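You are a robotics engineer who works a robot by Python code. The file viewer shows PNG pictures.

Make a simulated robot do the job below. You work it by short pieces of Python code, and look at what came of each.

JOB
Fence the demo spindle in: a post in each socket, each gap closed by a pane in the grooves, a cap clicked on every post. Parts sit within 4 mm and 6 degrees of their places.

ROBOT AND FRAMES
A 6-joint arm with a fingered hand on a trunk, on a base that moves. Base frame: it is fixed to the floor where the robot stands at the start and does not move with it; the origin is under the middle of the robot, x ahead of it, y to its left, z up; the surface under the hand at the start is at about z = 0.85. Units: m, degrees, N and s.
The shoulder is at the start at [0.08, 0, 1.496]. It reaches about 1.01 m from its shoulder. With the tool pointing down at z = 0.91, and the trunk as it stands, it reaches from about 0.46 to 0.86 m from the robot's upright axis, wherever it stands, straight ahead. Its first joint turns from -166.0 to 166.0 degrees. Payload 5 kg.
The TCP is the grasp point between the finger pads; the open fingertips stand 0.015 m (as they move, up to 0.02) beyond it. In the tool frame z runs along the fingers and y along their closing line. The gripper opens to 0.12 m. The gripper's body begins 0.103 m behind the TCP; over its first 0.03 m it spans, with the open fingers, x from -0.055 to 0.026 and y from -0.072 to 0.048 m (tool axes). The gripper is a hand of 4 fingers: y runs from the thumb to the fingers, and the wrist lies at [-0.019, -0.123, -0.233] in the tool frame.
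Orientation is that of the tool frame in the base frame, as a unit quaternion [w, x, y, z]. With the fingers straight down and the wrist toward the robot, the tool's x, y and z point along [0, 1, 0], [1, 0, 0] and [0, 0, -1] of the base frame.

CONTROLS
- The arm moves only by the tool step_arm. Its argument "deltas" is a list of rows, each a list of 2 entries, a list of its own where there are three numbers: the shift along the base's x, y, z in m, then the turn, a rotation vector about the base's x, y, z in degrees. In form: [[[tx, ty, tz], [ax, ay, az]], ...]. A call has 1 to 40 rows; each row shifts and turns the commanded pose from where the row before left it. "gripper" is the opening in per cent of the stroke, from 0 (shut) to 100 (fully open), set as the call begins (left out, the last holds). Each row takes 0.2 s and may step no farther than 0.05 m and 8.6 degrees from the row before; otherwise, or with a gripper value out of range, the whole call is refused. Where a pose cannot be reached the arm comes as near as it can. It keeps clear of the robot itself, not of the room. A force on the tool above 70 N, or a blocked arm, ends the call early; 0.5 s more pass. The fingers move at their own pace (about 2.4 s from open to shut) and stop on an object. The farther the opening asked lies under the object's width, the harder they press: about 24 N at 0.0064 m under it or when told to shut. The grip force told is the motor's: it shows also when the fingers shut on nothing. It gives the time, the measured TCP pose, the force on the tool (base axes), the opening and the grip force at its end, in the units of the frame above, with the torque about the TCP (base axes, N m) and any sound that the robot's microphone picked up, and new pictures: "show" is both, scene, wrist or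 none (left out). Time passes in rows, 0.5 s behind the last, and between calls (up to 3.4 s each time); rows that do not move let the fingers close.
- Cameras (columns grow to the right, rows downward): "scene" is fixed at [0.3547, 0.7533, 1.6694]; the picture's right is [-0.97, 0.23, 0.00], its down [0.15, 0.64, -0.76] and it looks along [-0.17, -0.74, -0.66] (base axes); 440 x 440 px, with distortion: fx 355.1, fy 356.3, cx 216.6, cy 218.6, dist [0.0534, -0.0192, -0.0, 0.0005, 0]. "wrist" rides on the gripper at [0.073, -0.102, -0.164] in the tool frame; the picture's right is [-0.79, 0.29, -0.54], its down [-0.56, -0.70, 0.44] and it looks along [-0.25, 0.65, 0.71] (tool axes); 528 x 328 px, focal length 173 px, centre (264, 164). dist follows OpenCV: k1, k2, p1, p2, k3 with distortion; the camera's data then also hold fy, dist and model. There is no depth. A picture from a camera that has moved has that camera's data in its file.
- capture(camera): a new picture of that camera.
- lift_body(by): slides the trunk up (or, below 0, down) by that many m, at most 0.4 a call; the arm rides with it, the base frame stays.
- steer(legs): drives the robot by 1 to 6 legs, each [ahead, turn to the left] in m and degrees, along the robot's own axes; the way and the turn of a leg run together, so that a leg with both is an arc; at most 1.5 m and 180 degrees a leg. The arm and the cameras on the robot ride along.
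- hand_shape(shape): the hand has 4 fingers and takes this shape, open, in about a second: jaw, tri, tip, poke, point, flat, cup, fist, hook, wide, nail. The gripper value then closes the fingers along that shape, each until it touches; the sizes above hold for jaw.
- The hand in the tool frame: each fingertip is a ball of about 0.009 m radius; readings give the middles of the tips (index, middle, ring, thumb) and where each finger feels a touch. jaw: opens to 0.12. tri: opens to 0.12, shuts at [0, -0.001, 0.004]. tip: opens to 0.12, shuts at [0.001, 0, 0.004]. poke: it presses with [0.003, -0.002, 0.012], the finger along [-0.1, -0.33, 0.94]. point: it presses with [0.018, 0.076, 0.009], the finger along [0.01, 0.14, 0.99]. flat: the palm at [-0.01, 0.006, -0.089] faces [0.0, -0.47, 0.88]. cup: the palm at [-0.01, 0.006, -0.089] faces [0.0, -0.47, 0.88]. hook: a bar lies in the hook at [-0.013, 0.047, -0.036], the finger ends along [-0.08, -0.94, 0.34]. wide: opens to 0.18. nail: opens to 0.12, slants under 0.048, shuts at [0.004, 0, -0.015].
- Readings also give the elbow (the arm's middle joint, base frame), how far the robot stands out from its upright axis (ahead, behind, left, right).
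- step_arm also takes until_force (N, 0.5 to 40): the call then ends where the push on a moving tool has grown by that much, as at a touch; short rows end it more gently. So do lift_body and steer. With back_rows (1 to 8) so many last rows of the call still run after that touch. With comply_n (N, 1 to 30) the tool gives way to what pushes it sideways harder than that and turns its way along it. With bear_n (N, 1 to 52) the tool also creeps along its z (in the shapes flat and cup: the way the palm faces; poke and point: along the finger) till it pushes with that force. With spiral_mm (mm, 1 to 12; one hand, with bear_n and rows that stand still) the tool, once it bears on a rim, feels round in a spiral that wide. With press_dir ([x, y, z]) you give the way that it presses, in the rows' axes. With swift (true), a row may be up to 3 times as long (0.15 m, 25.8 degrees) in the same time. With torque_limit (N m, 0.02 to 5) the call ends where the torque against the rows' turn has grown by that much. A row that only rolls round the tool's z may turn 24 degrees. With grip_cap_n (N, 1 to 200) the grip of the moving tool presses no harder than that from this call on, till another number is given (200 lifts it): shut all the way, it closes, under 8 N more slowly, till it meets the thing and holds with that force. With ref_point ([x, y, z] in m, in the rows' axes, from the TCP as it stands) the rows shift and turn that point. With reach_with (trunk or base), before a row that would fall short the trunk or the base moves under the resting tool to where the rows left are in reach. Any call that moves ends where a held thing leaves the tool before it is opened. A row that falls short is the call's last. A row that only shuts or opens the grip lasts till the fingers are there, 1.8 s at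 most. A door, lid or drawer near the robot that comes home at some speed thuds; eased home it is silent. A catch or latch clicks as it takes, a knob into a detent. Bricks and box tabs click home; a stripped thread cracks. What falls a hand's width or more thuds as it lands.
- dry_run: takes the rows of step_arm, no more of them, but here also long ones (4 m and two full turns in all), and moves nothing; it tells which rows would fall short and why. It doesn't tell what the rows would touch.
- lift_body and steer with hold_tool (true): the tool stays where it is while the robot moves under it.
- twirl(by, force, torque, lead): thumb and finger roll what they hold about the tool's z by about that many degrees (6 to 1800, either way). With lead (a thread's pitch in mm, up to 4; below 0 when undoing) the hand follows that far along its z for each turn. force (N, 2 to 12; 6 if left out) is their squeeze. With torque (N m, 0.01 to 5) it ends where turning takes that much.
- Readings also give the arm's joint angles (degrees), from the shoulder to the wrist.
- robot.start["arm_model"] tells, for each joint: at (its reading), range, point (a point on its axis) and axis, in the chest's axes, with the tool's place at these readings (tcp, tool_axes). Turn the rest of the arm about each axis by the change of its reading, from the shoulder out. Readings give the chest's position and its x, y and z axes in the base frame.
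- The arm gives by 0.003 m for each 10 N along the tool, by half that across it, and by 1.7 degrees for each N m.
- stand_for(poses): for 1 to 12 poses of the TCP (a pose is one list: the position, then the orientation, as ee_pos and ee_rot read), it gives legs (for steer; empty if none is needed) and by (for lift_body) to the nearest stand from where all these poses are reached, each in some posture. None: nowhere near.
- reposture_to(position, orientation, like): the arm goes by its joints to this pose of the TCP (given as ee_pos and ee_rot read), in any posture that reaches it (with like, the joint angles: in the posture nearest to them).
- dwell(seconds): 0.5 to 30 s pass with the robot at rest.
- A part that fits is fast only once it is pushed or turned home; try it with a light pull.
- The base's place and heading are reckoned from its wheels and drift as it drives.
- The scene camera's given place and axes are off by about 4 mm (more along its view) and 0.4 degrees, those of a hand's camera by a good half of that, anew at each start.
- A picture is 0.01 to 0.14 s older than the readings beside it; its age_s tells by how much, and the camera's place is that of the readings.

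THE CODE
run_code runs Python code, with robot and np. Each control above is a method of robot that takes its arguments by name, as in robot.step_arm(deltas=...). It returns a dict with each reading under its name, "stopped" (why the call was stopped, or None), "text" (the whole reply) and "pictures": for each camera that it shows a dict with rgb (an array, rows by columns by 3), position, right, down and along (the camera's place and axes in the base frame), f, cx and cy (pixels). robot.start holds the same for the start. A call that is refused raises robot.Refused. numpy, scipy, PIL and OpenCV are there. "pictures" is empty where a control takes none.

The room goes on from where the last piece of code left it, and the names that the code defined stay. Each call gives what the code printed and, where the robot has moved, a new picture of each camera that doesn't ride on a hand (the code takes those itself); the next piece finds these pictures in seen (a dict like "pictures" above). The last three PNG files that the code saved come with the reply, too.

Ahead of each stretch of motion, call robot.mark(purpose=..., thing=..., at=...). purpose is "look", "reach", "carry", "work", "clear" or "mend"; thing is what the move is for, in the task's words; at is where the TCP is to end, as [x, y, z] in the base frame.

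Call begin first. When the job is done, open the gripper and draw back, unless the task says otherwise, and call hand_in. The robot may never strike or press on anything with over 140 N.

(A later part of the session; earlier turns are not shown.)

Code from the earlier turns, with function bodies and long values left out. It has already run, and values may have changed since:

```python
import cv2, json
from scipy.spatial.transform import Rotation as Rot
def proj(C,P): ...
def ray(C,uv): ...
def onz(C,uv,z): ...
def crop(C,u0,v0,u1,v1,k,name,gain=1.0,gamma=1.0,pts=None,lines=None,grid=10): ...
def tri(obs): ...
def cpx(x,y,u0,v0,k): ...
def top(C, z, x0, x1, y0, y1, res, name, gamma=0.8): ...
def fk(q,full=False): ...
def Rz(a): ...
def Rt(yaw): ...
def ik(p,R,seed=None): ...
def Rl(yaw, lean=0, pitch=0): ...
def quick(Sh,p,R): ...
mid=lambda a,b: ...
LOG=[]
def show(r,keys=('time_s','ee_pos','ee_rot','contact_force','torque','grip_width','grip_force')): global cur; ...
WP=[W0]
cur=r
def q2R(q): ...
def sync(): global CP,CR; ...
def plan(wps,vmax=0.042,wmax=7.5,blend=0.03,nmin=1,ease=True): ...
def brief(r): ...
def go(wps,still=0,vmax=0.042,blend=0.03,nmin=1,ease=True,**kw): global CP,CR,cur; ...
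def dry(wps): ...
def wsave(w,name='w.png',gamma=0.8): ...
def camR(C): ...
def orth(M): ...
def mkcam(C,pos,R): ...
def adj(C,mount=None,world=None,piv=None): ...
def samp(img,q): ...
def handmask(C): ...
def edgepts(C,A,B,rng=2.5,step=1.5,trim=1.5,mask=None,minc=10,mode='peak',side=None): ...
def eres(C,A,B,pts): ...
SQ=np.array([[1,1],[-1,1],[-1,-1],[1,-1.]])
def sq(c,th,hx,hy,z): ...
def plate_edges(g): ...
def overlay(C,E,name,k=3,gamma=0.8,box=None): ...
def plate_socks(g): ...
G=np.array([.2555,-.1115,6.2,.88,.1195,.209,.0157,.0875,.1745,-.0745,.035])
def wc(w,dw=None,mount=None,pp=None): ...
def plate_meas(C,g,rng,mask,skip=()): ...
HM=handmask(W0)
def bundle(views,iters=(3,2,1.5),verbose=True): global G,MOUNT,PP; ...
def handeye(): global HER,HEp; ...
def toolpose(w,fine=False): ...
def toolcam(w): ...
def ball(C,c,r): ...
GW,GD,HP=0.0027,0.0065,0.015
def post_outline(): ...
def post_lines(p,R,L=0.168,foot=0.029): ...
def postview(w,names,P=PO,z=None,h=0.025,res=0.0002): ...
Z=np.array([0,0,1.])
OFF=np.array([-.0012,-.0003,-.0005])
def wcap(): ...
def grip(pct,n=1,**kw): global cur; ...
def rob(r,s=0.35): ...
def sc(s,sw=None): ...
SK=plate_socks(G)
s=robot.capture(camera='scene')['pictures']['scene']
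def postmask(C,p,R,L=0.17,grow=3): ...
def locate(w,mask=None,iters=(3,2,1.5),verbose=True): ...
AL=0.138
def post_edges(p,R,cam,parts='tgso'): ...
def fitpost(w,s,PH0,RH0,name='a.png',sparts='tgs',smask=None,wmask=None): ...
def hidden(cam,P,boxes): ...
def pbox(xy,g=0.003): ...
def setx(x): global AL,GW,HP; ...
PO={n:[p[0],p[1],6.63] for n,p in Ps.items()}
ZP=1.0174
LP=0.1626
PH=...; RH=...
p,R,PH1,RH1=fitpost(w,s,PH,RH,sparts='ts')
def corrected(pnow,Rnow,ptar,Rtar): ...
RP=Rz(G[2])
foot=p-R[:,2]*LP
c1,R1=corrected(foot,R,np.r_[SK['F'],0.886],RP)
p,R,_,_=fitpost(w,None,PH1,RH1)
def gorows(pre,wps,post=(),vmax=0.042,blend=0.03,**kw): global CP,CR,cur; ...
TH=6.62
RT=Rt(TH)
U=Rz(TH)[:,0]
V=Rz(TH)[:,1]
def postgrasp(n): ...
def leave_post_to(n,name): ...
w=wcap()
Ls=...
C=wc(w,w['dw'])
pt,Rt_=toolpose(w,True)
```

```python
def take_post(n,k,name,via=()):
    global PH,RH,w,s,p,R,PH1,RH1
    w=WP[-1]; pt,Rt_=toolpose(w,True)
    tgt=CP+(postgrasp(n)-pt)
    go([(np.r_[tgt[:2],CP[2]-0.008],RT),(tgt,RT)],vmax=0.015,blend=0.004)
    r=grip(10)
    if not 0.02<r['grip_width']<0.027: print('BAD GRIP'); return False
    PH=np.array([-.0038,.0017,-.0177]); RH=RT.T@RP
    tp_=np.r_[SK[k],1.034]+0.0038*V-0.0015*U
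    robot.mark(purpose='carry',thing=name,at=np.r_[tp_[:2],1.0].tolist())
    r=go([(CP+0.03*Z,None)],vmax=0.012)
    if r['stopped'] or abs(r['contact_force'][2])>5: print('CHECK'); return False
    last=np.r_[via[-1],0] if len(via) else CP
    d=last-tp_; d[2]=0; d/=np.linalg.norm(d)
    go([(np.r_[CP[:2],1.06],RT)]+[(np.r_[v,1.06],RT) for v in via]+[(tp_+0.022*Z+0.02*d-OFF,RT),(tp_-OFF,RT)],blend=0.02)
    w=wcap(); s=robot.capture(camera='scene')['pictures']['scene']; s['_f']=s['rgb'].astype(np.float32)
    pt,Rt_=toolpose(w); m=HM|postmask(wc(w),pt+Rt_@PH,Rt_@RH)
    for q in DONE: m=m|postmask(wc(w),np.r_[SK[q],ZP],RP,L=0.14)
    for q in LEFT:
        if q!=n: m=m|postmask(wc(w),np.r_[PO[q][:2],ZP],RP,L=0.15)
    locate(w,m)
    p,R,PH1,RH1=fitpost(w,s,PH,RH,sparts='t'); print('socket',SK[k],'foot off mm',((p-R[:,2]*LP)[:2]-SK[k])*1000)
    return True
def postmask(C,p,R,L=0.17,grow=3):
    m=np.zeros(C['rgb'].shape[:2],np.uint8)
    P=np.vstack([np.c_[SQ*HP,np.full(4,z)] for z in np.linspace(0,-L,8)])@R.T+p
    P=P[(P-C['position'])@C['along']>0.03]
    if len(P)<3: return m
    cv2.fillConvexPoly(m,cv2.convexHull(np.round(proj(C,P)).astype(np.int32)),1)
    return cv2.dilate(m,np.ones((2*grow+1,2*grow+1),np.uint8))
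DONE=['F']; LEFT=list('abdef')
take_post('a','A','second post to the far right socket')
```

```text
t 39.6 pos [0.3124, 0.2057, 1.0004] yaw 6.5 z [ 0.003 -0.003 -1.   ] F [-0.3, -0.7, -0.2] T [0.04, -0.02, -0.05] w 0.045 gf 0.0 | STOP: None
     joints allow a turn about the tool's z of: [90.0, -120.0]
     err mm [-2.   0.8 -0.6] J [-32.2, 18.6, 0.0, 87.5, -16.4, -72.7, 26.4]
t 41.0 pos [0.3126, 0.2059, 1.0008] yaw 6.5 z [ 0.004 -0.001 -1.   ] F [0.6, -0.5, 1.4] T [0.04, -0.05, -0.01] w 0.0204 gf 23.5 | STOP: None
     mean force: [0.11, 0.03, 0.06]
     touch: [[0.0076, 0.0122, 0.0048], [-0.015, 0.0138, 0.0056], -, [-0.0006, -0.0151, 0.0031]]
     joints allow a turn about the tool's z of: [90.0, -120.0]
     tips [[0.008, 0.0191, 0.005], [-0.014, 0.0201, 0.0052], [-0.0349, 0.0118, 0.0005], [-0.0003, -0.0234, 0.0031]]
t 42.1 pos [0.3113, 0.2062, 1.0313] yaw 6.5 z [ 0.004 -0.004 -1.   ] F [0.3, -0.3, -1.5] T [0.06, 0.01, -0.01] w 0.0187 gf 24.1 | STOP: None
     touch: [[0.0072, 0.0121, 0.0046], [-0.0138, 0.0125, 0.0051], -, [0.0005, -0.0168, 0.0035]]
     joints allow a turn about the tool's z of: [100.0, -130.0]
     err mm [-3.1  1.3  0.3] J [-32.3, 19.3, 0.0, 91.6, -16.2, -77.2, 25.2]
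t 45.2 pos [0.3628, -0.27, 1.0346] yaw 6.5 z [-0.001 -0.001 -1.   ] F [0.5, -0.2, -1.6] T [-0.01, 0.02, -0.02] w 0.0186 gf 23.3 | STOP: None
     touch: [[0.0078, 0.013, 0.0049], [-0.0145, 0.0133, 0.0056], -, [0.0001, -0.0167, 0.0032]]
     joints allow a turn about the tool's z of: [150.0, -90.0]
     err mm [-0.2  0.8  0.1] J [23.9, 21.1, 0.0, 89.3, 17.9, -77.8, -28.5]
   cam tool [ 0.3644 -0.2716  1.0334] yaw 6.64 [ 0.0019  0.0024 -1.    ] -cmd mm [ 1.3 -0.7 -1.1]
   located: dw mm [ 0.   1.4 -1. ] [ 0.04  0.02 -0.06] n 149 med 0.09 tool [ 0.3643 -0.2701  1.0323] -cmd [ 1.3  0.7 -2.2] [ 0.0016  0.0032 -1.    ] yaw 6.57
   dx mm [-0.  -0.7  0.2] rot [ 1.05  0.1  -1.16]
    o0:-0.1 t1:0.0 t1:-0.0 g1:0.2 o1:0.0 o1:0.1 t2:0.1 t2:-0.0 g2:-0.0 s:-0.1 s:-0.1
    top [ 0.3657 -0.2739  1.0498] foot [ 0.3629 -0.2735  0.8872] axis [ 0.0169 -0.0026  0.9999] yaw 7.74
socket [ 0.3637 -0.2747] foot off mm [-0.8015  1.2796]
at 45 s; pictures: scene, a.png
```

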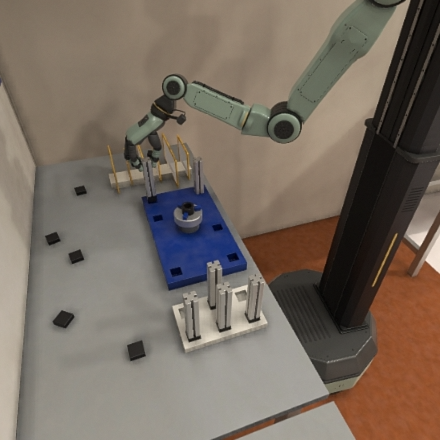

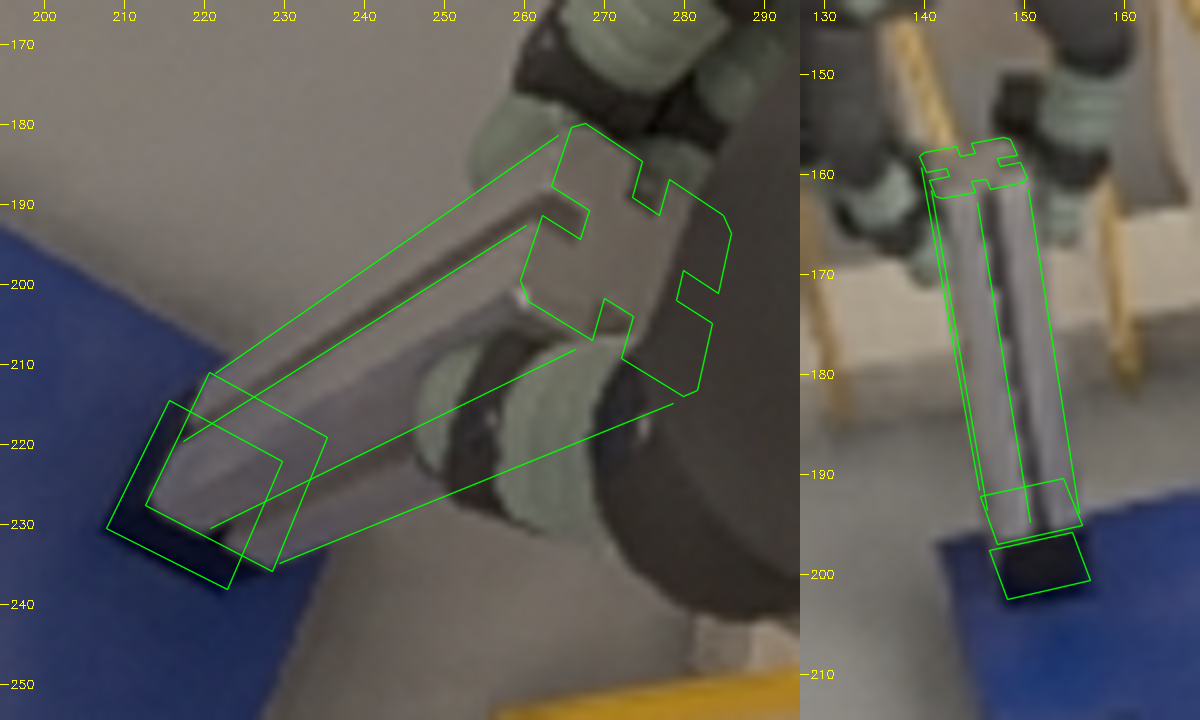

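```python
def set_post(k,name):
    global w
    foot=p-R[:,2]*LP
    c1,R1=corrected(foot,R,np.r_[SK[k],0.886],RP); print('correction mm',(c1-CP)*1000)
    r=go([(c1,R1),(c1-0.0355*Z,R1)],vmax=0.005,blend=0.001,ease=False,until_force=10)
    w=wcap(); m=HM|postmask(wc(w),np.r_[SK[k],ZP+.01],RP)
    for q in DONE: m=m|postmask(wc(w),np.r_[SK[q],ZP],RP,L=0.14)
    for q in LEFT: m=m|postmask(wc(w),np.r_[PO[q][:2],ZP],RP,L=0.15)
    locate(w,m)
    p2,R2,_,_=fitpost(w,None,PH1,RH1)
    ok=p2[2]<1.0205
    if ok: DONE.append(k)
    print('SEATED' if ok else 'NOT SEATED'); return ok
LEFT.remove('a'); set_post('A','second post')
```

```text
correction mm [-1.6259 -0.8296 -1.2474]
t 47.2 pos [0.3593, -0.2712, 1.0008] yaw 5.4 z [ 0.023 -0.005 -1.   ] F [-0.5, 0.1, 5.3] T [-0.02, 0.05, 0.02] w 0.0189 gf 24.1 | STOP: None
     touch: [[0.0077, 0.0131, 0.0051], [-0.0139, 0.0133, 0.006], -, [-0.0005, -0.0172, 0.004]]
     joints allow a turn about the tool's z of: [140.0, -80.0]
     err mm [-2.1  0.5  3. ] J [23.9, 19.0, 0.0, 86.4, 17.9, -71.5, -29.4]
   cam tool [ 0.3621 -0.2706  1.0012] yaw 5.55 [ 0.022  -0.0053 -0.9997] -cmd mm [0.7 1.1 3.4]
   located: dw mm [ 0.1  0.2 -0.8] [ 0.01 -0.    0.  ] n 134 med 0.06 tool [ 0.3622 -0.2703  1.0004] -cmd [0.8 1.3 2.6] [ 0.022  -0.005  -0.9997] yaw 5.55
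   dx mm [-0.3  0.2 -0. ] rot [-0.18  0.08 -0.42]
    o0:-0.0 t1:0.2 t1:-0.1 g1:0.1 o1:-0.1 o1:0.1 t2:0.0 t2:-0.0 g2:-0.1 s:0.1 s:-0.1
    top [ 0.3633 -0.2742  1.0179] foot [ 0.3644 -0.2748  0.8553] axis [-0.0065  0.0037  1.    ] yaw 7.13
SEATED
at 47 s; pictures: scene, a.png
```

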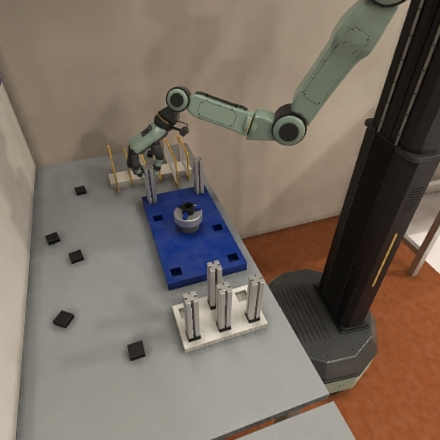

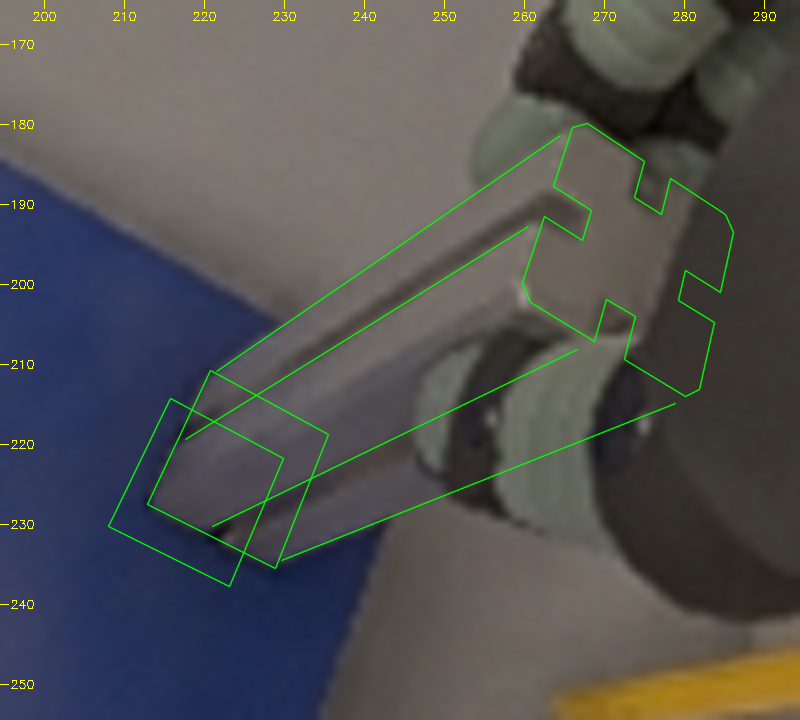

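```python
def allmask(w,skipn=None):
    m=HM.copy()
    for q in DONE: m=m|postmask(wc(w),np.r_[SK[q],ZP],RP,L=0.14)
    for q in LEFT: m=m|postmask(wc(w),np.r_[PO[q][:2],ZP],RP,L=0.15)
    return m
def uv(u,v): return G[:2]+u*U[:2]+v*V[:2]
def postgrasp(n): return np.r_[PO[n][:2],1.0]+0.0038*V-0.001*U
def next_post(n,k,name,where,via=()):
    leave_post_to(n,name)
    w=wcap(); locate(w,allmask(w)); pt,Rt_=toolpose(w,True); e=Rt_.T@(np.r_[PO[n][:2],ZP]-pt); print('post in tool',e)
    if np.hypot(e[0]+.0038,e[1]-.001)>0.005: print('CHECK'); return False
    ok=take_post(n,k,name+' to '+where,via); LEFT.remove(n); return ok
next_post('b','B','third post','the far middle socket',via=[uv(0.085,0.07)])
```

```text
t 48.7 pos [0.3604, -0.2732, 1.0348] yaw 6.3 z [ 0.001 -0.001 -1.   ] F [0.5, 0.7, 0.0] T [-0.01, 0.03, 0.01] w 0.0472 gf 0.2 | STOP: None
     joints allow a turn about the tool's z of: [150.0, -90.0]
     err mm [-1.  -1.5 -0.2] J [24.1, 20.8, 0.0, 89.9, 17.7, -77.9, -28.5]
t 52.1 pos [0.2335, 0.1987, 1.0302] yaw 6.3 z [ 0.001 -0.001 -1.   ] F [-0.2, -0.9, -0.4] T [0.02, 0.0, 0.02] w 0.0473 gf 0.1 | STOP: None
     joints allow a turn about the tool's z of: [70.0, -140.0]
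     err mm [-3.   1.6  0.2] J [-37.2, 10.2, 0.0, 104.4, -18.7, -82.3, 28.5]
   cam tool [0.2342 0.1994 1.0301] yaw 6.47 [ 0.0032 -0.0023 -1.    ] -cmd mm [-2.3  2.3  0.1]
   located: dw mm [ 0.3  0.1 -0.5] [ 0.05  0.02 -0.02] n 57 med 0.11 tool [0.2345 0.1996 1.0295] -cmd [-2.1  2.5 -0.5] [ 0.0029 -0.0014 -1.    ] yaw 6.45
post in tool [-0.0059  0.001   0.0121]
t 53.4 pos [0.2335, 0.1937, 0.9997] yaw 6.3 z [ 0.001 -0.001 -1.   ] F [-0.2, -0.8, 0.1] T [-0.02, 0.03, 0.02] w 0.0473 gf 0.0 | STOP: None
     joints allow a turn about the tool's z of: [80.0, -200.0]
     err mm [-3.3 -1.2 -0.8] J [-36.7, 8.9, 0.0, 100.9, -18.7, -77.6, 29.7]
t 54.9 pos [0.2337, 0.194, 0.9998] yaw 6.3 z [ 0.004  0.002 -1.   ] F [-0.1, 0.4, 0.7] T [0.06, -0.06, 0.02] w 0.0202 gf 17.3 | STOP: None
     mean force: [-0.05, 0.09, 0.09]
     touch: [[0.0082, 0.0107, 0.0052], [-0.014, 0.0109, 0.0048], -, [0.0002, -0.0181, 0.0013]]
     joints allow a turn about the tool's z of: [80.0, -200.0]
     tips [[0.0075, 0.0184, 0.0047], [-0.0146, 0.0173, 0.0044], [-0.0353, 0.0129, 0.0014], [-0.0005, -0.0185, 0.0033]]
t 56.2 pos [0.2345, 0.1958, 1.0312] yaw 6.3 z [ 0.001 -0.001 -1.   ] F [0.5, -0.5, -2.0] T [0.02, 0.02, 0.0] w 0.0187 gf 24.0 | STOP: None
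     touch: [[0.0068, 0.012, 0.0048], [-0.0148, 0.0114, 0.0059], -, [-0.0014, -0.0183, 0.0025]]
     joints allow a turn about the tool's z of: [70.0, -130.0]
     err mm [-2.3  0.9  0.7] J [-36.8, 10.1, 0.0, 104.7, -18.4, -82.3, 28.1]
t 59.0 pos [0.3501, -0.1712, 1.0354] yaw 6.5 z [ 0.003  0.    -1.   ] F [0.2, -0.3, -0.8] T [-0.02, 0.0, 0.03] w 0.0186 gf 23.7 | STOP: None
     touch: [[0.0073, 0.0128, 0.005], [-0.0136, 0.0108, 0.0039], -, [-0.0001, -0.0183, 0.0016]]
     joints allow a turn about the tool's z of: [120.0, -120.0]
     err mm [-1.4  0.3  0.9] J [13.3, 15.3, 0.0, 98.1, 11.6, -78.1, -17.9]
   cam tool [ 0.3506 -0.1703  1.0351] yaw 6.41 [ 0.0006  0.0012 -1.    ] -cmd mm [-0.9  1.2  0.6]
   located: dw mm [ 0.8 -0.2 -1.2] [ 0.03 -0.08  0.06] n 164 med 0.11 tool [ 0.3517 -0.1703  1.034 ] -cmd [ 0.3  1.2 -0.5] [ 0.002   0.0017 -1.    ] yaw 6.47
   dx mm [ 1.7 -0.9  0.1] rot [ 1.22 -1.36  1.35]
    o0:-0.1 t1:0.2 t1:-0.0 g1:0.2 o1:0.1 o1:-0.0 t2:0.0 t2:0.0 g2:-0.4 s:0.1 s:-0.0 St1:-0.2 St1:-0.2
    top [ 0.3528 -0.1723  1.0516] foot [ 0.35   -0.1763  0.8891] axis [0.0169 0.0241 0.9996] yaw 5.11
socket [ 0.3522 -0.1754] foot off mm [-2.1952 -0.8544]
at 59 s; pictures: scene, a.png
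```

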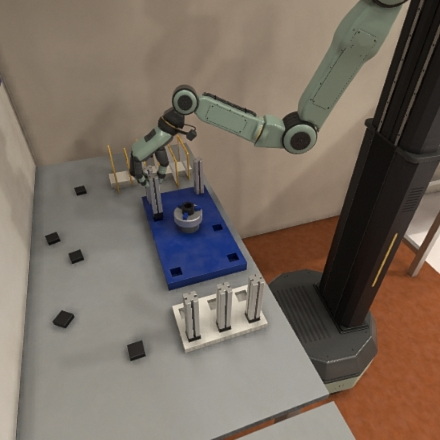

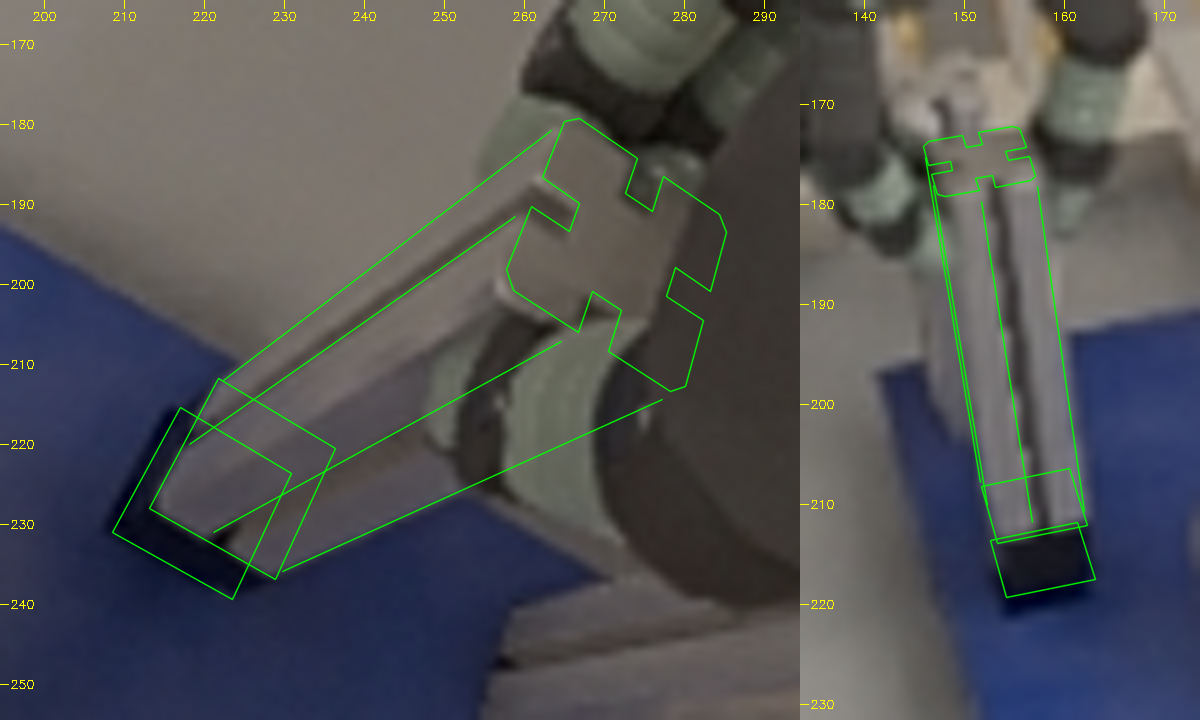

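```python
print(cur['fingertips'])
PHb=PH1+[0.001,-0.0015,0]
p,R,PH1,RH1=fitpost(w,s,PHb,RH1,sparts='t')
p,R,PH1,RH1=fitpost(w,s,np.r_[PH1[:2],-.0177],RH1,sparts='t'); print(PH1,'foot off mm',((p-R[:,2]*LP)[:2]-SK['B'])*1000)
crop(wc(w,w['dw']),235,170,295,230,14,'b.png',gamma=0.7);
```

```text
[[0.0072, 0.0183, 0.0052], [-0.0139, 0.017, 0.0047], [-0.0351, 0.0125, -0.0001], [-0.0005, -0.0185, 0.0033]]
   dx mm [-0.7  0.8 -0.4] rot [-0.28 -0.11  0.42]
    o0:0.1 t1:0.2 t1:-0.1 g1:0.2 o1:-0.0 o1:0.1 t2:0.1 t2:-0.0 g2:-0.4 s:0.1 s:-0.1 St1:-0.1 St1:-0.2
    top [ 0.352  -0.1721  1.052 ] foot [ 0.35   -0.1762  0.8895] axis [0.0121 0.0253 0.9996] yaw 4.69
   dx mm [ 0.  -0.3 -0.3] rot [-0.12  0.   -0.13]
    o0:0.2 t1:0.2 t1:-0.1 g1:0.2 o1:0.0 o1:-0.2 t2:0.1 t2:0.0 g2:-0.4 o2:1.2 s:0.1 s:-0.1 St1:-0.1 St1:-0.2
    top [ 0.3517 -0.1721  1.052 ] foot [ 0.3501 -0.1762  0.8895] axis [0.0099 0.0251 0.9996] yaw 4.82
[-0.0018 -0.0002 -0.018 ] foot off mm [-2.0925 -0.7784]
at 59 s; pictures: a.png, b.png
```

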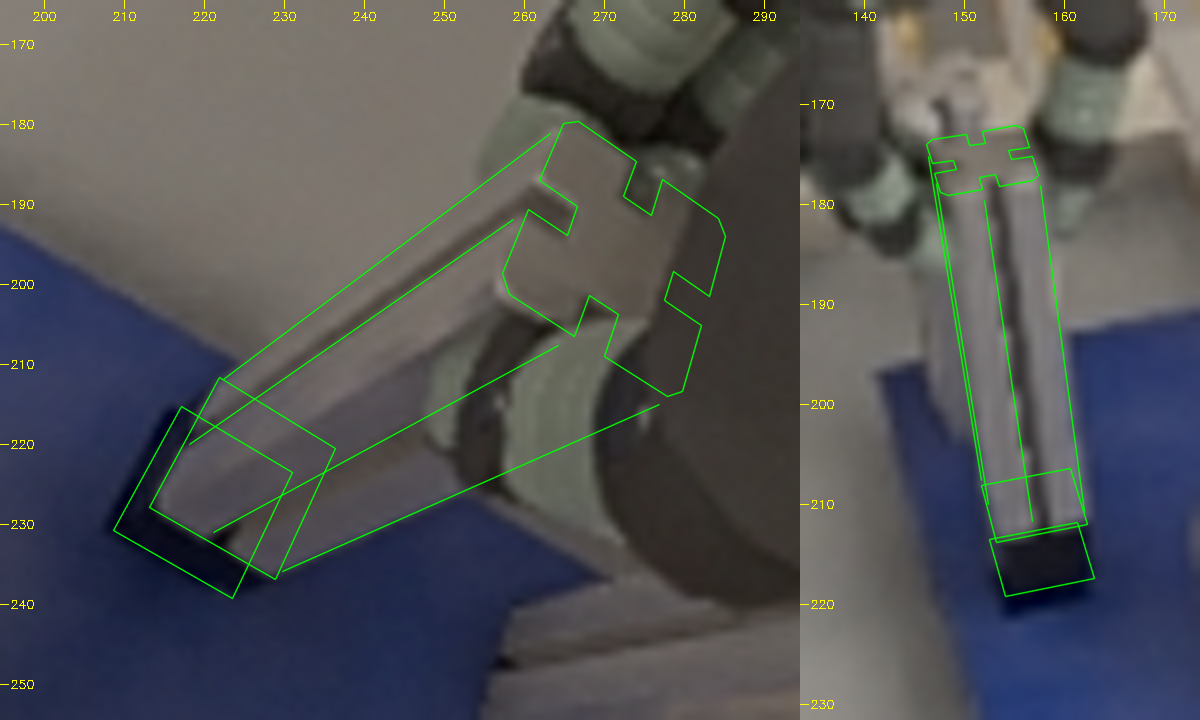

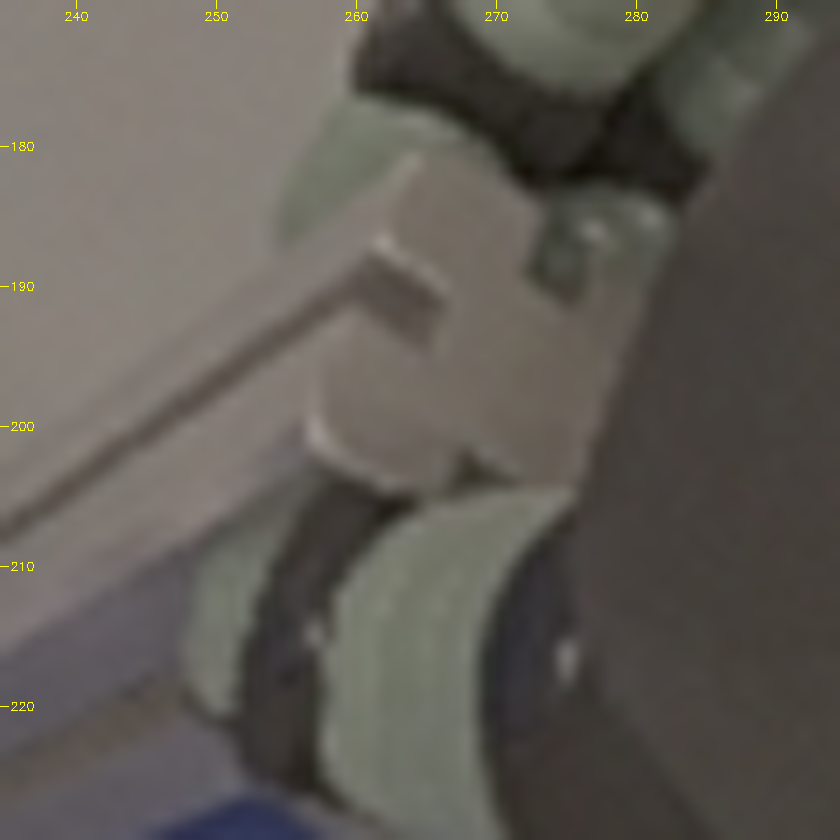

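```python
set_post('B','third post')
```

```text
correction mm [ 0.6363 -2.8851 -3.3962]
t 60.9 pos [0.3503, -0.1748, 1.0006] yaw 8.1 z [ 0.009  0.019 -1.   ] F [1.1, 0.1, 5.8] T [-0.01, 0.03, -0.02] w 0.0186 gf 24.6 | STOP: None
     touch: [[0.0071, 0.0121, 0.0059], [-0.0128, 0.0102, 0.0043], -, [-0.0001, -0.0181, 0.0029]]
     joints allow a turn about the tool's z of: [160.0, -110.0]
     err mm [-1.8 -0.4  5. ] J [14.6, 14.4, 0.0, 92.9, 14.8, -72.6, -21.7]
   cam tool [ 0.3516 -0.1732  1.0004] yaw 8.26 [ 0.0101  0.0201 -0.9997] -cmd mm [-0.5  1.2  4.8]
   located: dw mm [ 0.4  0.4 -1.3] [ 0.1  -0.03  0.  ] n 169 med 0.10 tool [ 0.3521 -0.1725  0.9991] -cmd [-0.   1.9  3.5] [ 0.0107  0.0217 -0.9997] yaw 8.26
   dx mm [ 0.2 -0.3 -0.2] rot [-0.47 -0.14  0.12]
    o0:0.2 t1:0.1 t1:-0.1 g1:0.2 o1:-0.4 o1:0.4 t2:-0.0 t2:0.1 g2:-0.3 o2:0.9 s:0.1 s:-0.1
    top [ 0.3517 -0.1745  1.0172] foot [ 0.353  -0.1756  0.8546] axis [-0.0081  0.0067  0.9999] yaw 6.49
SEATED
at 61 s; pictures: scene, a.png
```

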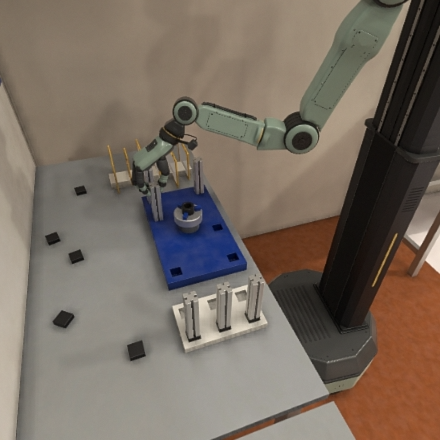

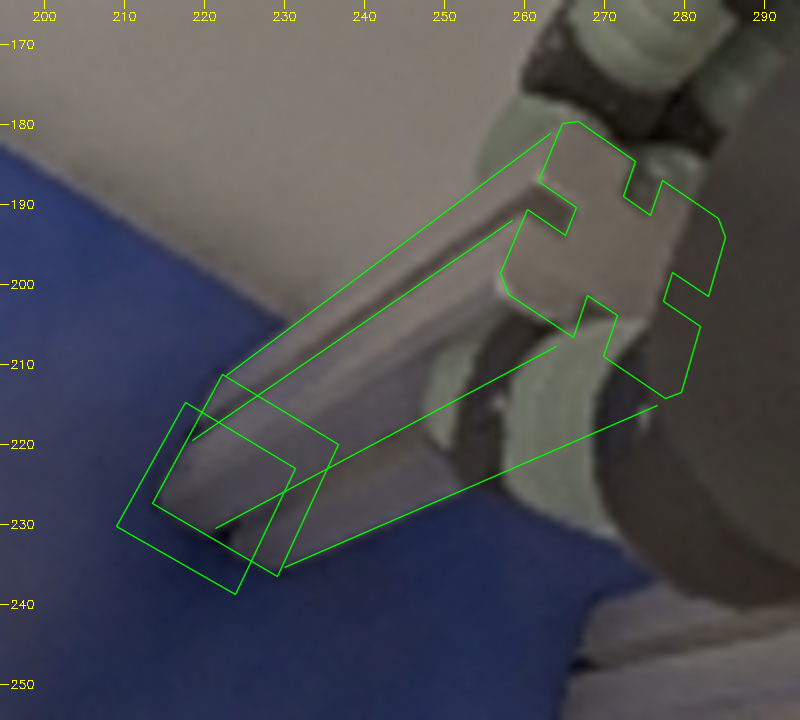

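```python
def postgrasp(n): return np.r_[PO[n][:2],1.0]+0.0043*V-0.001*U
def next_post(n,k,name,where,via=()):
    global PH,RH,w,s,p,R,PH1,RH1
    g=postgrasp(n)-np.array([-.002,.0004,-.0004])
    robot.mark(purpose='clear',thing='the set post',at=(CP+0.04*Z).tolist())
    r=gorows([0.002*Z,0.002*Z,0.001*Z],[(np.r_[CP[:2],1.04],RT)],vmax=0.02,gripper=38)
    if r['stopped'] or np.linalg.norm(r['contact_force'])>2.5 or 'touch' in r['text']: print('CHECK'); return False
    robot.mark(purpose='reach',thing=name,at=g.tolist())
    d=g-CP; d[2]=0; d/=np.linalg.norm(d)
    r=gorows([],[(np.r_[CP[:2],1.07]+0.03*d,RT),(np.r_[g[:2],1.075],RT),(np.r_[g[:2],1.035],RT)],post=[-0.012*Z,-0.012*Z,-0.008*Z,(g[2]-1.003)*Z],blend=0.025)
    w=wcap(); locate(w,allmask(w)); pt,Rt_=toolpose(w,True); e=Rt_.T@(np.r_[PO[n][:2],ZP]-pt); print('post in tool',e)
    if r['stopped'] or np.hypot(e[0]+.0043,e[1]-.001)>0.0025: print('CHECK'); return False
    return lift_post(n,k,name+' to '+where,via,e)
def lift_post(n,k,name,via,e):
    global PH,RH,w,s,p,R,PH1,RH1
    r=grip(15)
    if not 0.017<r['grip_width']<0.027: print('BAD GRIP'); return False
    PH=np.array([e[0],.0015,e[2]]); RH=RT.T@RP
    tp_=np.r_[SK[k],1.034]-e[0]*V-0.001*U
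    robot.mark(purpose='carry',thing=name,at=np.r_[tp_[:2],1.0].tolist())
    last=np.r_[via[-1],0] if len(via) else CP
    d=last-tp_; d[2]=0; d/=np.linalg.norm(d)
    r=gorows([0.004*Z,0.008*Z,0.012*Z,0.014*Z],[(np.r_[CP[:2],1.06],RT)]+[(np.r_[v,1.06],RT) for v in via]+[(tp_+0.022*Z+0.02*d-OFF,RT),(tp_-OFF,RT)],blend=0.02)
    LEFT.remove(n)
    w=wcap(); s=robot.capture(camera='scene')['pictures']['scene']; s['_f']=s['rgb'].astype(np.float32)
    pt,Rt_=toolpose(w); locate(w,allmask(w)|postmask(wc(w),pt+Rt_@PH,Rt_@RH))
    p,R,PH1,RH1=fitpost(w,s,PH,RH,sparts='t',name=None)
    p,R,PH1,RH1=fitpost(w,s,np.r_[PH1[:2],PH[2]],RH1,sparts='t'); print('socket',SK[k],'foot off mm',((p-R[:,2]*LP)[:2]-SK[k])*1000)
    return True
next_post('f','E','fourth post','the near middle socket')
```

```text
t 63.5 pos [0.3509, -0.1737, 1.0399] yaw 6.3 z [ 0.    -0.003 -1.   ] F [0.4, 0.4, 0.1] T [0.0, -0.04, -0.01] w 0.0467 gf 0.1 | STOP: None
     joints allow a turn about the tool's z of: [120.0, -120.0]
     err mm [-1.2  0.7 -0.1] J [13.6, 15.7, 0.0, 98.4, 11.6, -78.9, -18.0]
t 68.0 pos [0.1465, 0.2597, 1.0017] yaw 6.3 z [ 0.    -0.003 -1.   ] F [-0.7, -0.2, 0.5] T [-0.02, 0.01, 0.01] w 0.0465 gf 0.0 | STOP: None
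     joints allow a turn about the tool's z of: [60.0, -150.0]
     err mm [-2.5  1.7  1.3] J [-51.0, 6.6, 0.0, 104.0, -25.6, -83.4, 41.9]
   cam tool [0.1478 0.2598 0.9997] yaw 6.49 [ 0.0009 -0.0017 -1.    ] -cmd mm [-1.2  1.8 -0.7]
   located: dw mm [0.1 0.1 0.2] [ 0.03 -0.01 -0.  ] n 64 med 0.20 tool [0.148  0.26   0.9999] -cmd [-1.   1.9 -0.5] [ 0.001  -0.0012 -1.    ] yaw 6.49
post in tool [-0.0057 -0.0001 -0.0175]
t 69.5 pos [0.1466, 0.2596, 1.0017] yaw 6.3 z [ 0.001 -0.001 -1.   ] F [0.5, 0.1, -0.3] T [-0.03, -0.04, 0.0] w 0.0234 gf 22.7 | STOP: None
     mean force: [0.07, -0.01, 0.2]
     touch: [[0.0082, 0.0139, 0.0055], [-0.0142, 0.0139, 0.0049], -, [0.0, -0.0163, 0.0031]]
     joints allow a turn about the tool's z of: [60.0, -150.0]
     tips [[0.009, 0.0195, 0.0053], [-0.0148, 0.021, 0.0055], [-0.0349, 0.0153, 0.0007], [-0.0007, -0.0229, 0.0035]]
t 72.8 pos [0.1649, -0.0789, 1.0337] yaw 6.5 z [ 0.  0. -1.] F [-0.3, 0.1, -1.1] T [0.0, 0.01, 0.0] w 0.023 gf 19.1 | STOP: None
     touch: [[0.0085, 0.0139, 0.0051], [-0.0146, 0.0144, 0.0049], -, [-0.0008, -0.0163, 0.0033]]
     joints allow a turn about the tool's z of: [80.0, -70.0]
     err mm [-0.3  1.6 -0.8] J [3.0, -11.6, 0.0, 129.1, 5.4, -80.9, -7.9]
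   cam tool [ 0.166  -0.0784  1.033 ] yaw 6.56 [-0.      0.0021 -1.    ] -cmd mm [ 0.7  2.  -1.5]
   located: dw mm [ 0.1  0.2 -0.1] [ 0.04 -0.    0.02] n 119 med 0.08 tool [ 0.1661 -0.0781  1.0329] -cmd [ 0.8  2.4 -1.6] [ 0.      0.0028 -1.    ] yaw 6.58
   dx mm [-0.5  0.2 -0.3] rot [1.24 1.06 0.22]
    o0:0.0 t1:0.1 t1:-0.0 g1:0.1 o1:-0.0 o1:0.0 t2:0.0 t2:0.1 g2:-0.0 s:-0.0 s:-0.1 St1:-0.2 St1:-0.2
    top [ 0.1685 -0.0841  1.0507] foot [ 0.1646 -0.0811  0.8882] axis [ 0.0236 -0.0187  0.9995] yaw 6.39
   dx mm [-0.1  0.1 -0.2] rot [0.04 0.02 0.01]
    o0:0.0 t1:0.1 t1:-0.0 g1:0.1 o1:-0.0 o1:0.1 t2:-0.0 t2:0.1 g2:-0.0 s:-0.0 s:-0.1 St1:-0.2 St1:-0.2
    top [ 0.1686 -0.0841  1.0506] foot [ 0.1646 -0.0811  0.8881] axis [ 0.0244 -0.0189  0.9995] yaw 6.37
socket [ 0.1657 -0.0863] foot off mm [-1.0512  5.2687]
at 73 s; pictures: scene, a.png
```

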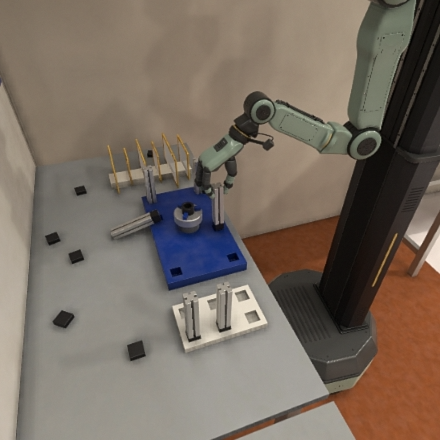

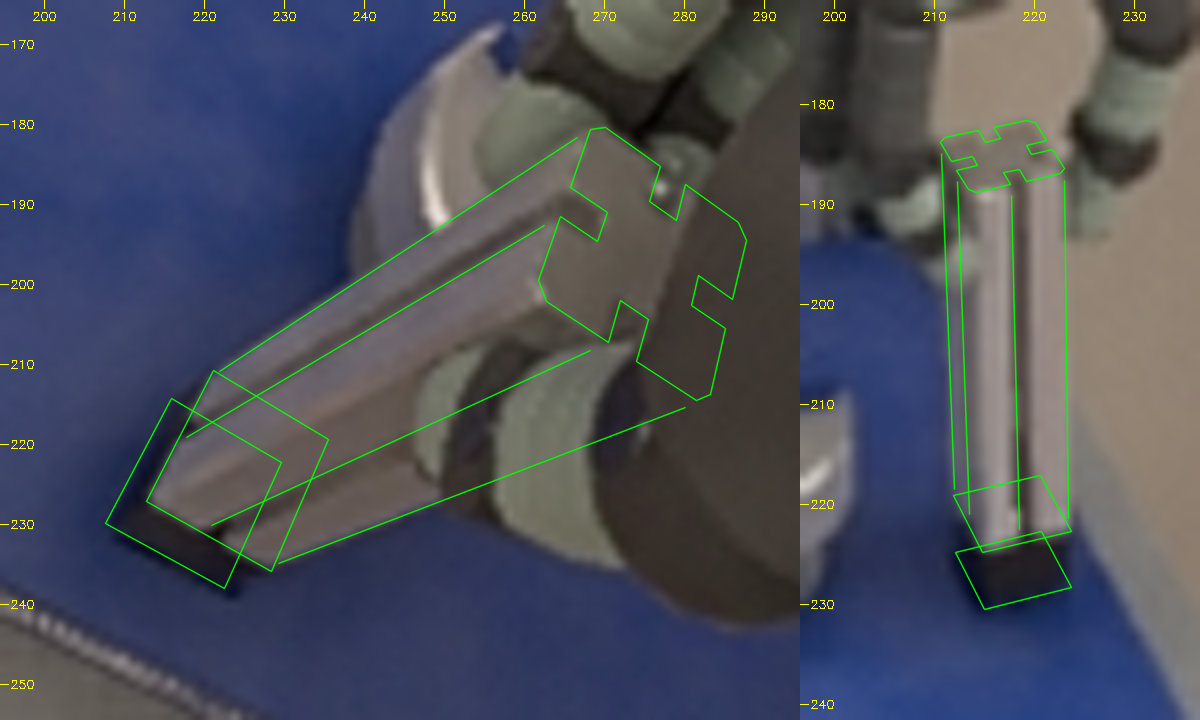

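```python
for r_ in LOG[-5:]: print(r_['time_s'],r_['fingertips'],[l for l in r_['text'].split('\n')[15:]])
crop(sc(s),100,150,230,260,9,'b.png',gamma=0.8); wsave(w,'a.png')
```

```text
60.9 [[0.0072, 0.0183, 0.0052], [-0.0139, 0.017, 0.0047], [-0.0351, 0.0125, -0.0001], [-0.0005, -0.0185, 0.0033]] ['stands out: [0.728, 0.296, 0.338, 0.338]', 'chest position: [-0.312, -0.1017, 1.55]', 'chest axes: [[0.9999, 0.0117, 0.001], [-0.0117, 0.9999, 0.0], [-0.001, 0.0, 1.0]]']
63.5 [[0.0067, 0.0308, 0.0047], [-0.0158, 0.0321, 0.0047], [-0.0363, 0.0317, 0.0009], [0.0, -0.0328, 0.0033]] ['chest position: [-0.3113, -0.1027, 1.5501]', 'chest axes: [[0.9999, 0.0118, 0.0004], [-0.0118, 0.9999, 0.0], [-0.0004, 0.0, 1.0]]']
68.0 [[0.0067, 0.0308, 0.0047], [-0.0158, 0.0321, 0.0047], [-0.0363, 0.0317, 0.0009], [0.0, -0.0328, 0.0033]] ['chest position: [-0.312, -0.1012, 1.5501]', 'chest axes: [[0.9999, 0.0118, 0.0], [-0.0118, 0.9999, -0.0002], [0.0, 0.0002, 1.0]]']
69.5 [[0.009, 0.0195, 0.0053], [-0.0148, 0.021, 0.0055], [-0.0349, 0.0153, 0.0007], [-0.0007, -0.0229, 0.0035]] ['robot x, y, heading: [-0.311, -0.0992, 0.6]', 'stands out: [0.532, 0.296, 0.434, 0.338]', 'chest position: [-0.312, -0.1013, 1.5501]', 'chest axes: [[0.9999, 0.0118, 0.0], [-0.0118, 0.9999, -0.0001], [0.0, 0.0001, 1.0]]']
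72.8 [[0.009, 0.0195, 0.0053], [-0.0148, 0.021, 0.0055], [-0.0349, 0.0153, 0.0007], [-0.0007, -0.0229, 0.0035]] ['stands out: [0.545, 0.296, 0.338, 0.338]', 'chest position: [-0.3118, -0.1012, 1.5501]', 'chest axes: [[0.9999, 0.0119, -0.0001], [-0.0119, 0.9999, -0.0001], [0.0001, 0.0001, 1.0]]']
at 73 s; pictures: b.png, a.png
```

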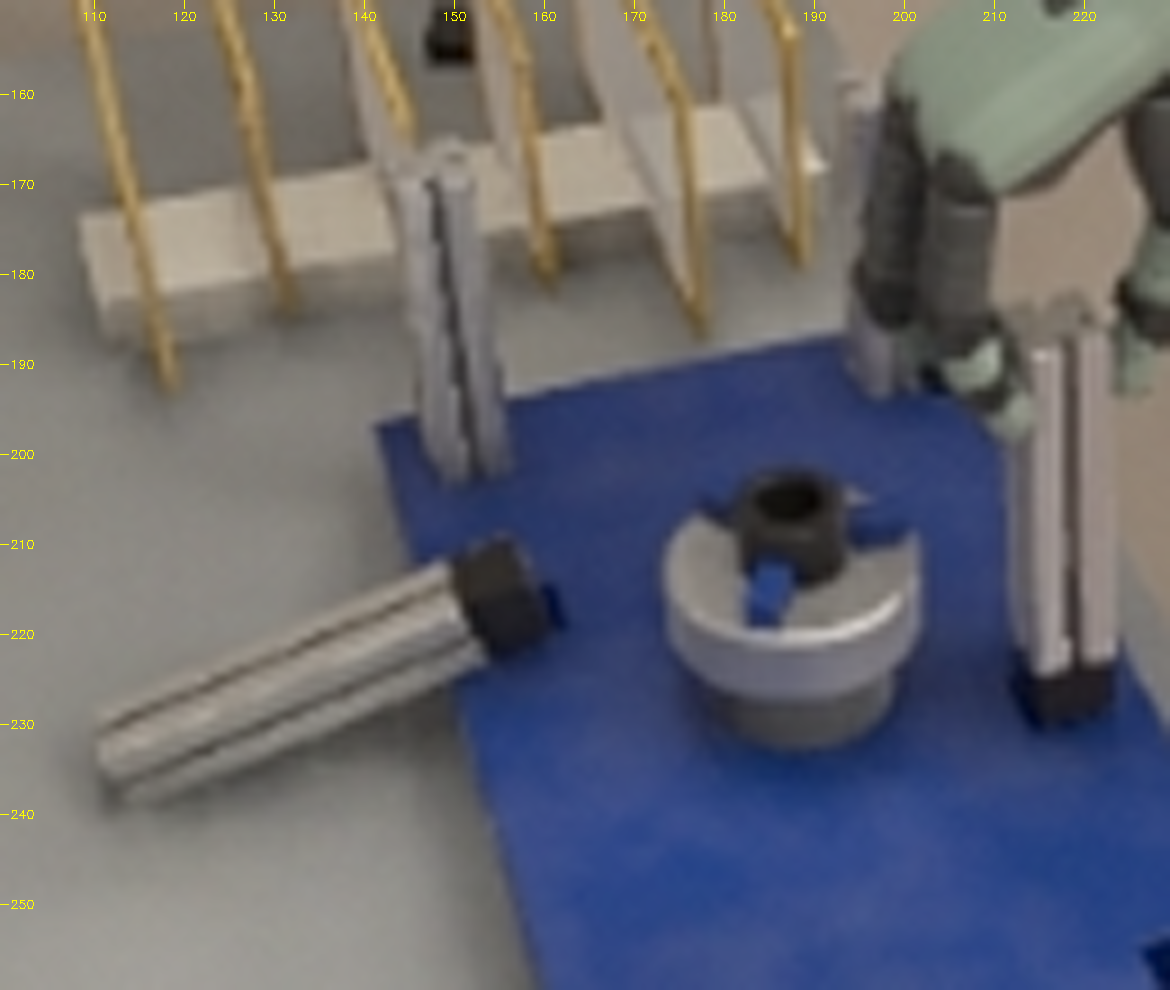

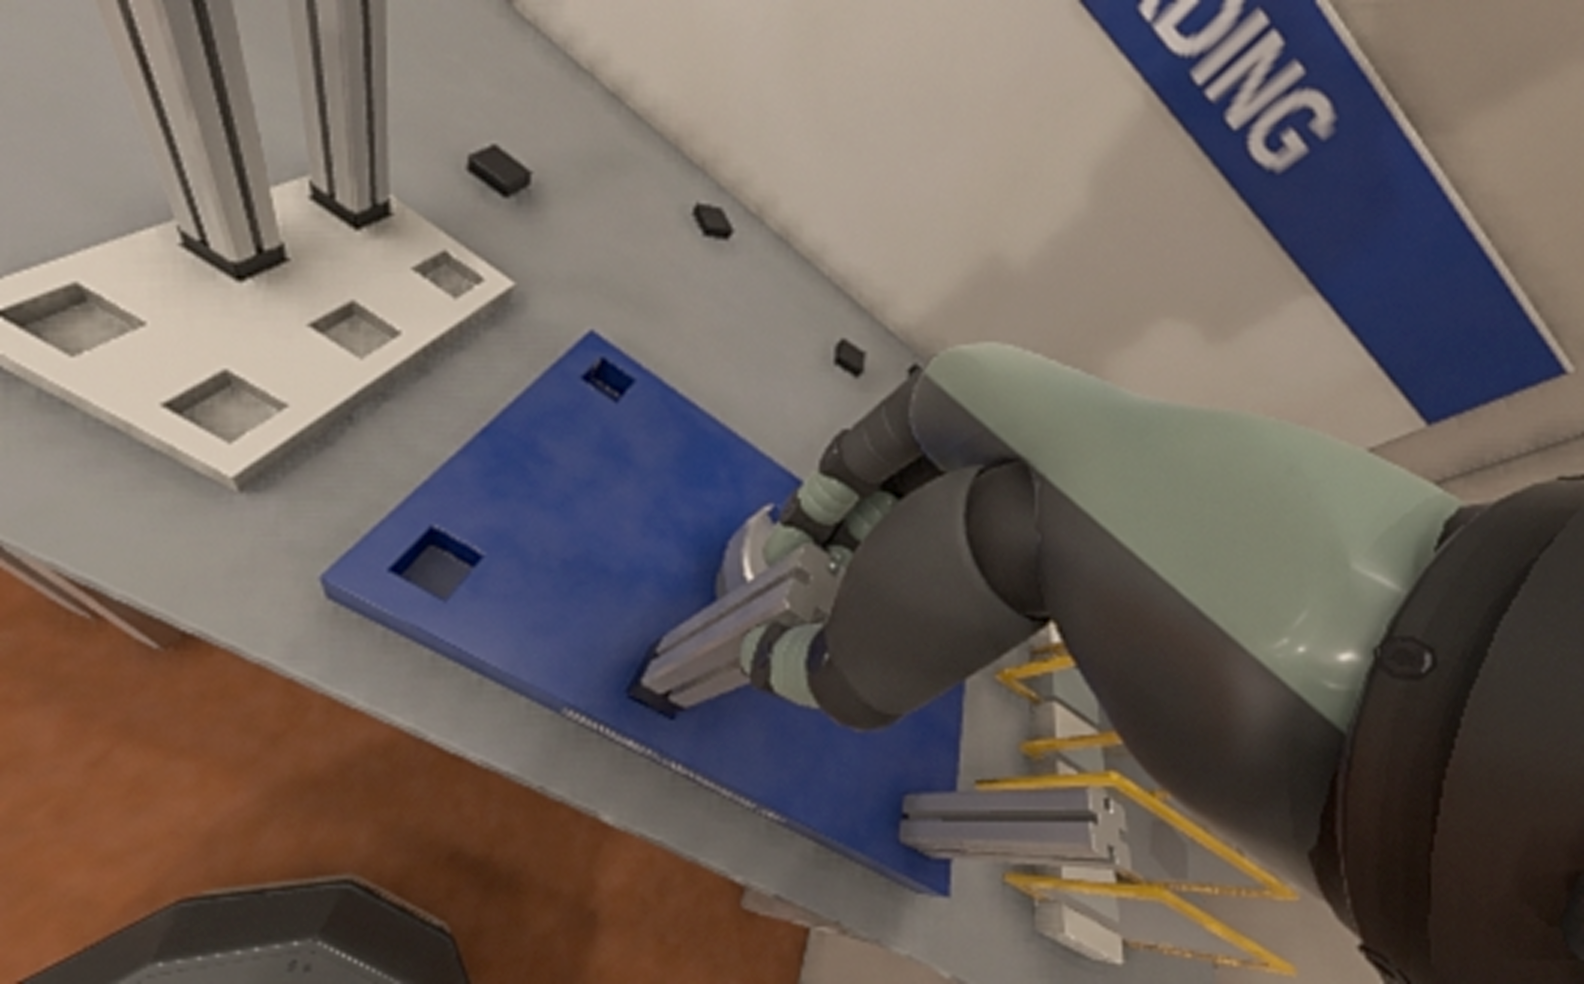

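```python
DONE.remove('B')
def set_post(k,name):
    global w
    foot=p-R[:,2]*LP
    c1,R1=corrected(foot,R,np.r_[SK[k],0.886],RP); print('correction mm',(c1-CP)*1000)
    global cur,CP,CR
    rv=np.degrees(Rot.from_matrix(R1@CR.T).as_rotvec()); d=c1-CP
    rows=[[(d*f).tolist(),(rv*f).tolist()] for f in(0.7,0.3)]+[[[0,0,-z],[0,0,0]] for z in(.0025,.004,.005,.005,.005,.005,.005,.004)]
    r=robot.step_arm(deltas=rows,until_force=10); cur=r; LOG.append(r); brief(r)
    if r['stopped']: sync()
    else: CP,CR=c1-0.0355*Z,R1
    w=wcap(); locate(w,allmask(w)|postmask(wc(w),np.r_[SK[k],ZP+.01],RP))
    p2,R2,_,_=fitpost(w,None,PH1,RH1)
    ok=p2[2]<1.0205
    if ok: DONE.append(k)
    print('SEATED' if ok else 'NOT SEATED'); return ok
set_post('E','fourth post')
```

```text
Traceback (most recent call last):
  File "code35", line 7
SyntaxError: name 'CP' is used prior to global declaration
at 73 s; pictures: none, as the robot has not moved
```

```python
DONE.remove('B')
def set_post(k,name):
    global w,cur,CP,CR
    foot=p-R[:,2]*LP
    c1,R1=corrected(foot,R,np.r_[SK[k],0.886],RP); print('correction mm',(c1-CP)*1000)
    rv=np.degrees(Rot.from_matrix(R1@CR.T).as_rotvec()); d=c1-CP
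    rows=[[(d*f).tolist(),(rv*f).tolist()] for f in(0.7,0.3)]+[[[0,0,-z],[0,0,0]] for z in(.0025,.004,.005,.005,.005,.005,.005,.004)]
    r=robot.step_arm(deltas=rows,until_force=10); cur=r; LOG.append(r); brief(r)
    if r['stopped']: sync()
    else: CP,CR=c1-0.0355*Z,R1
    w=wcap(); locate(w,allmask(w)|postmask(wc(w),np.r_[SK[k],ZP+.01],RP))
    p2,R2,_,_=fitpost(w,None,PH1,RH1)
    ok=p2[2]<1.0205
    if ok: DONE.append(k)
    print('SEATED' if ok else 'NOT SEATED'); return ok
set_post('E','fourth post')
```

```text
correction mm [-2.5205 -2.5318 -2.1884]
t 75.2 pos [0.1619, -0.0818, 1.0007] yaw 7.0 z [ 0.031 -0.019 -0.999] F [-0.1, 1.7, 4.9] T [0.01, 0.01, -0.01] w 0.023 gf 19.6 | STOP: None
     touch: [[0.0079, 0.0142, 0.0047], [-0.0136, 0.0146, 0.0048], -, [0.0005, -0.0163, 0.0035]]
     joints allow a turn about the tool's z of: [90.0, -80.0]
   cam tool [ 0.1622 -0.0813  1.0004] yaw 7.11 [ 0.0307 -0.0179 -0.9994] -cmd mm [-0.5  1.7  3.5]
   located: dw mm [ 0.9 -0.5 -0.2] [ 0.05 -0.02 -0.02] n 131 med 0.08 tool [ 0.1631 -0.0816  1.0002] -cmd [0.4 1.3 3.4] [ 0.031  -0.0171 -0.9994] yaw 7.09
   dx mm [-0.2  0.4 -0.2] rot [ 0.09  0.47 -0.01]
    o0:0.1 t1:0.1 t1:-0.1 g1:0.2 o1:-0.0 o1:0.1 t2:0.0 t2:-0.0 g2:-0.0 s:0.1 s:-0.1
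    top [ 0.1655 -0.0875  1.0183] foot [ 0.1661 -0.0864  0.8557] axis [-0.0038 -0.0067  1.    ] yaw 6.86
SEATED
at 75 s; pictures: scene, a.png
```

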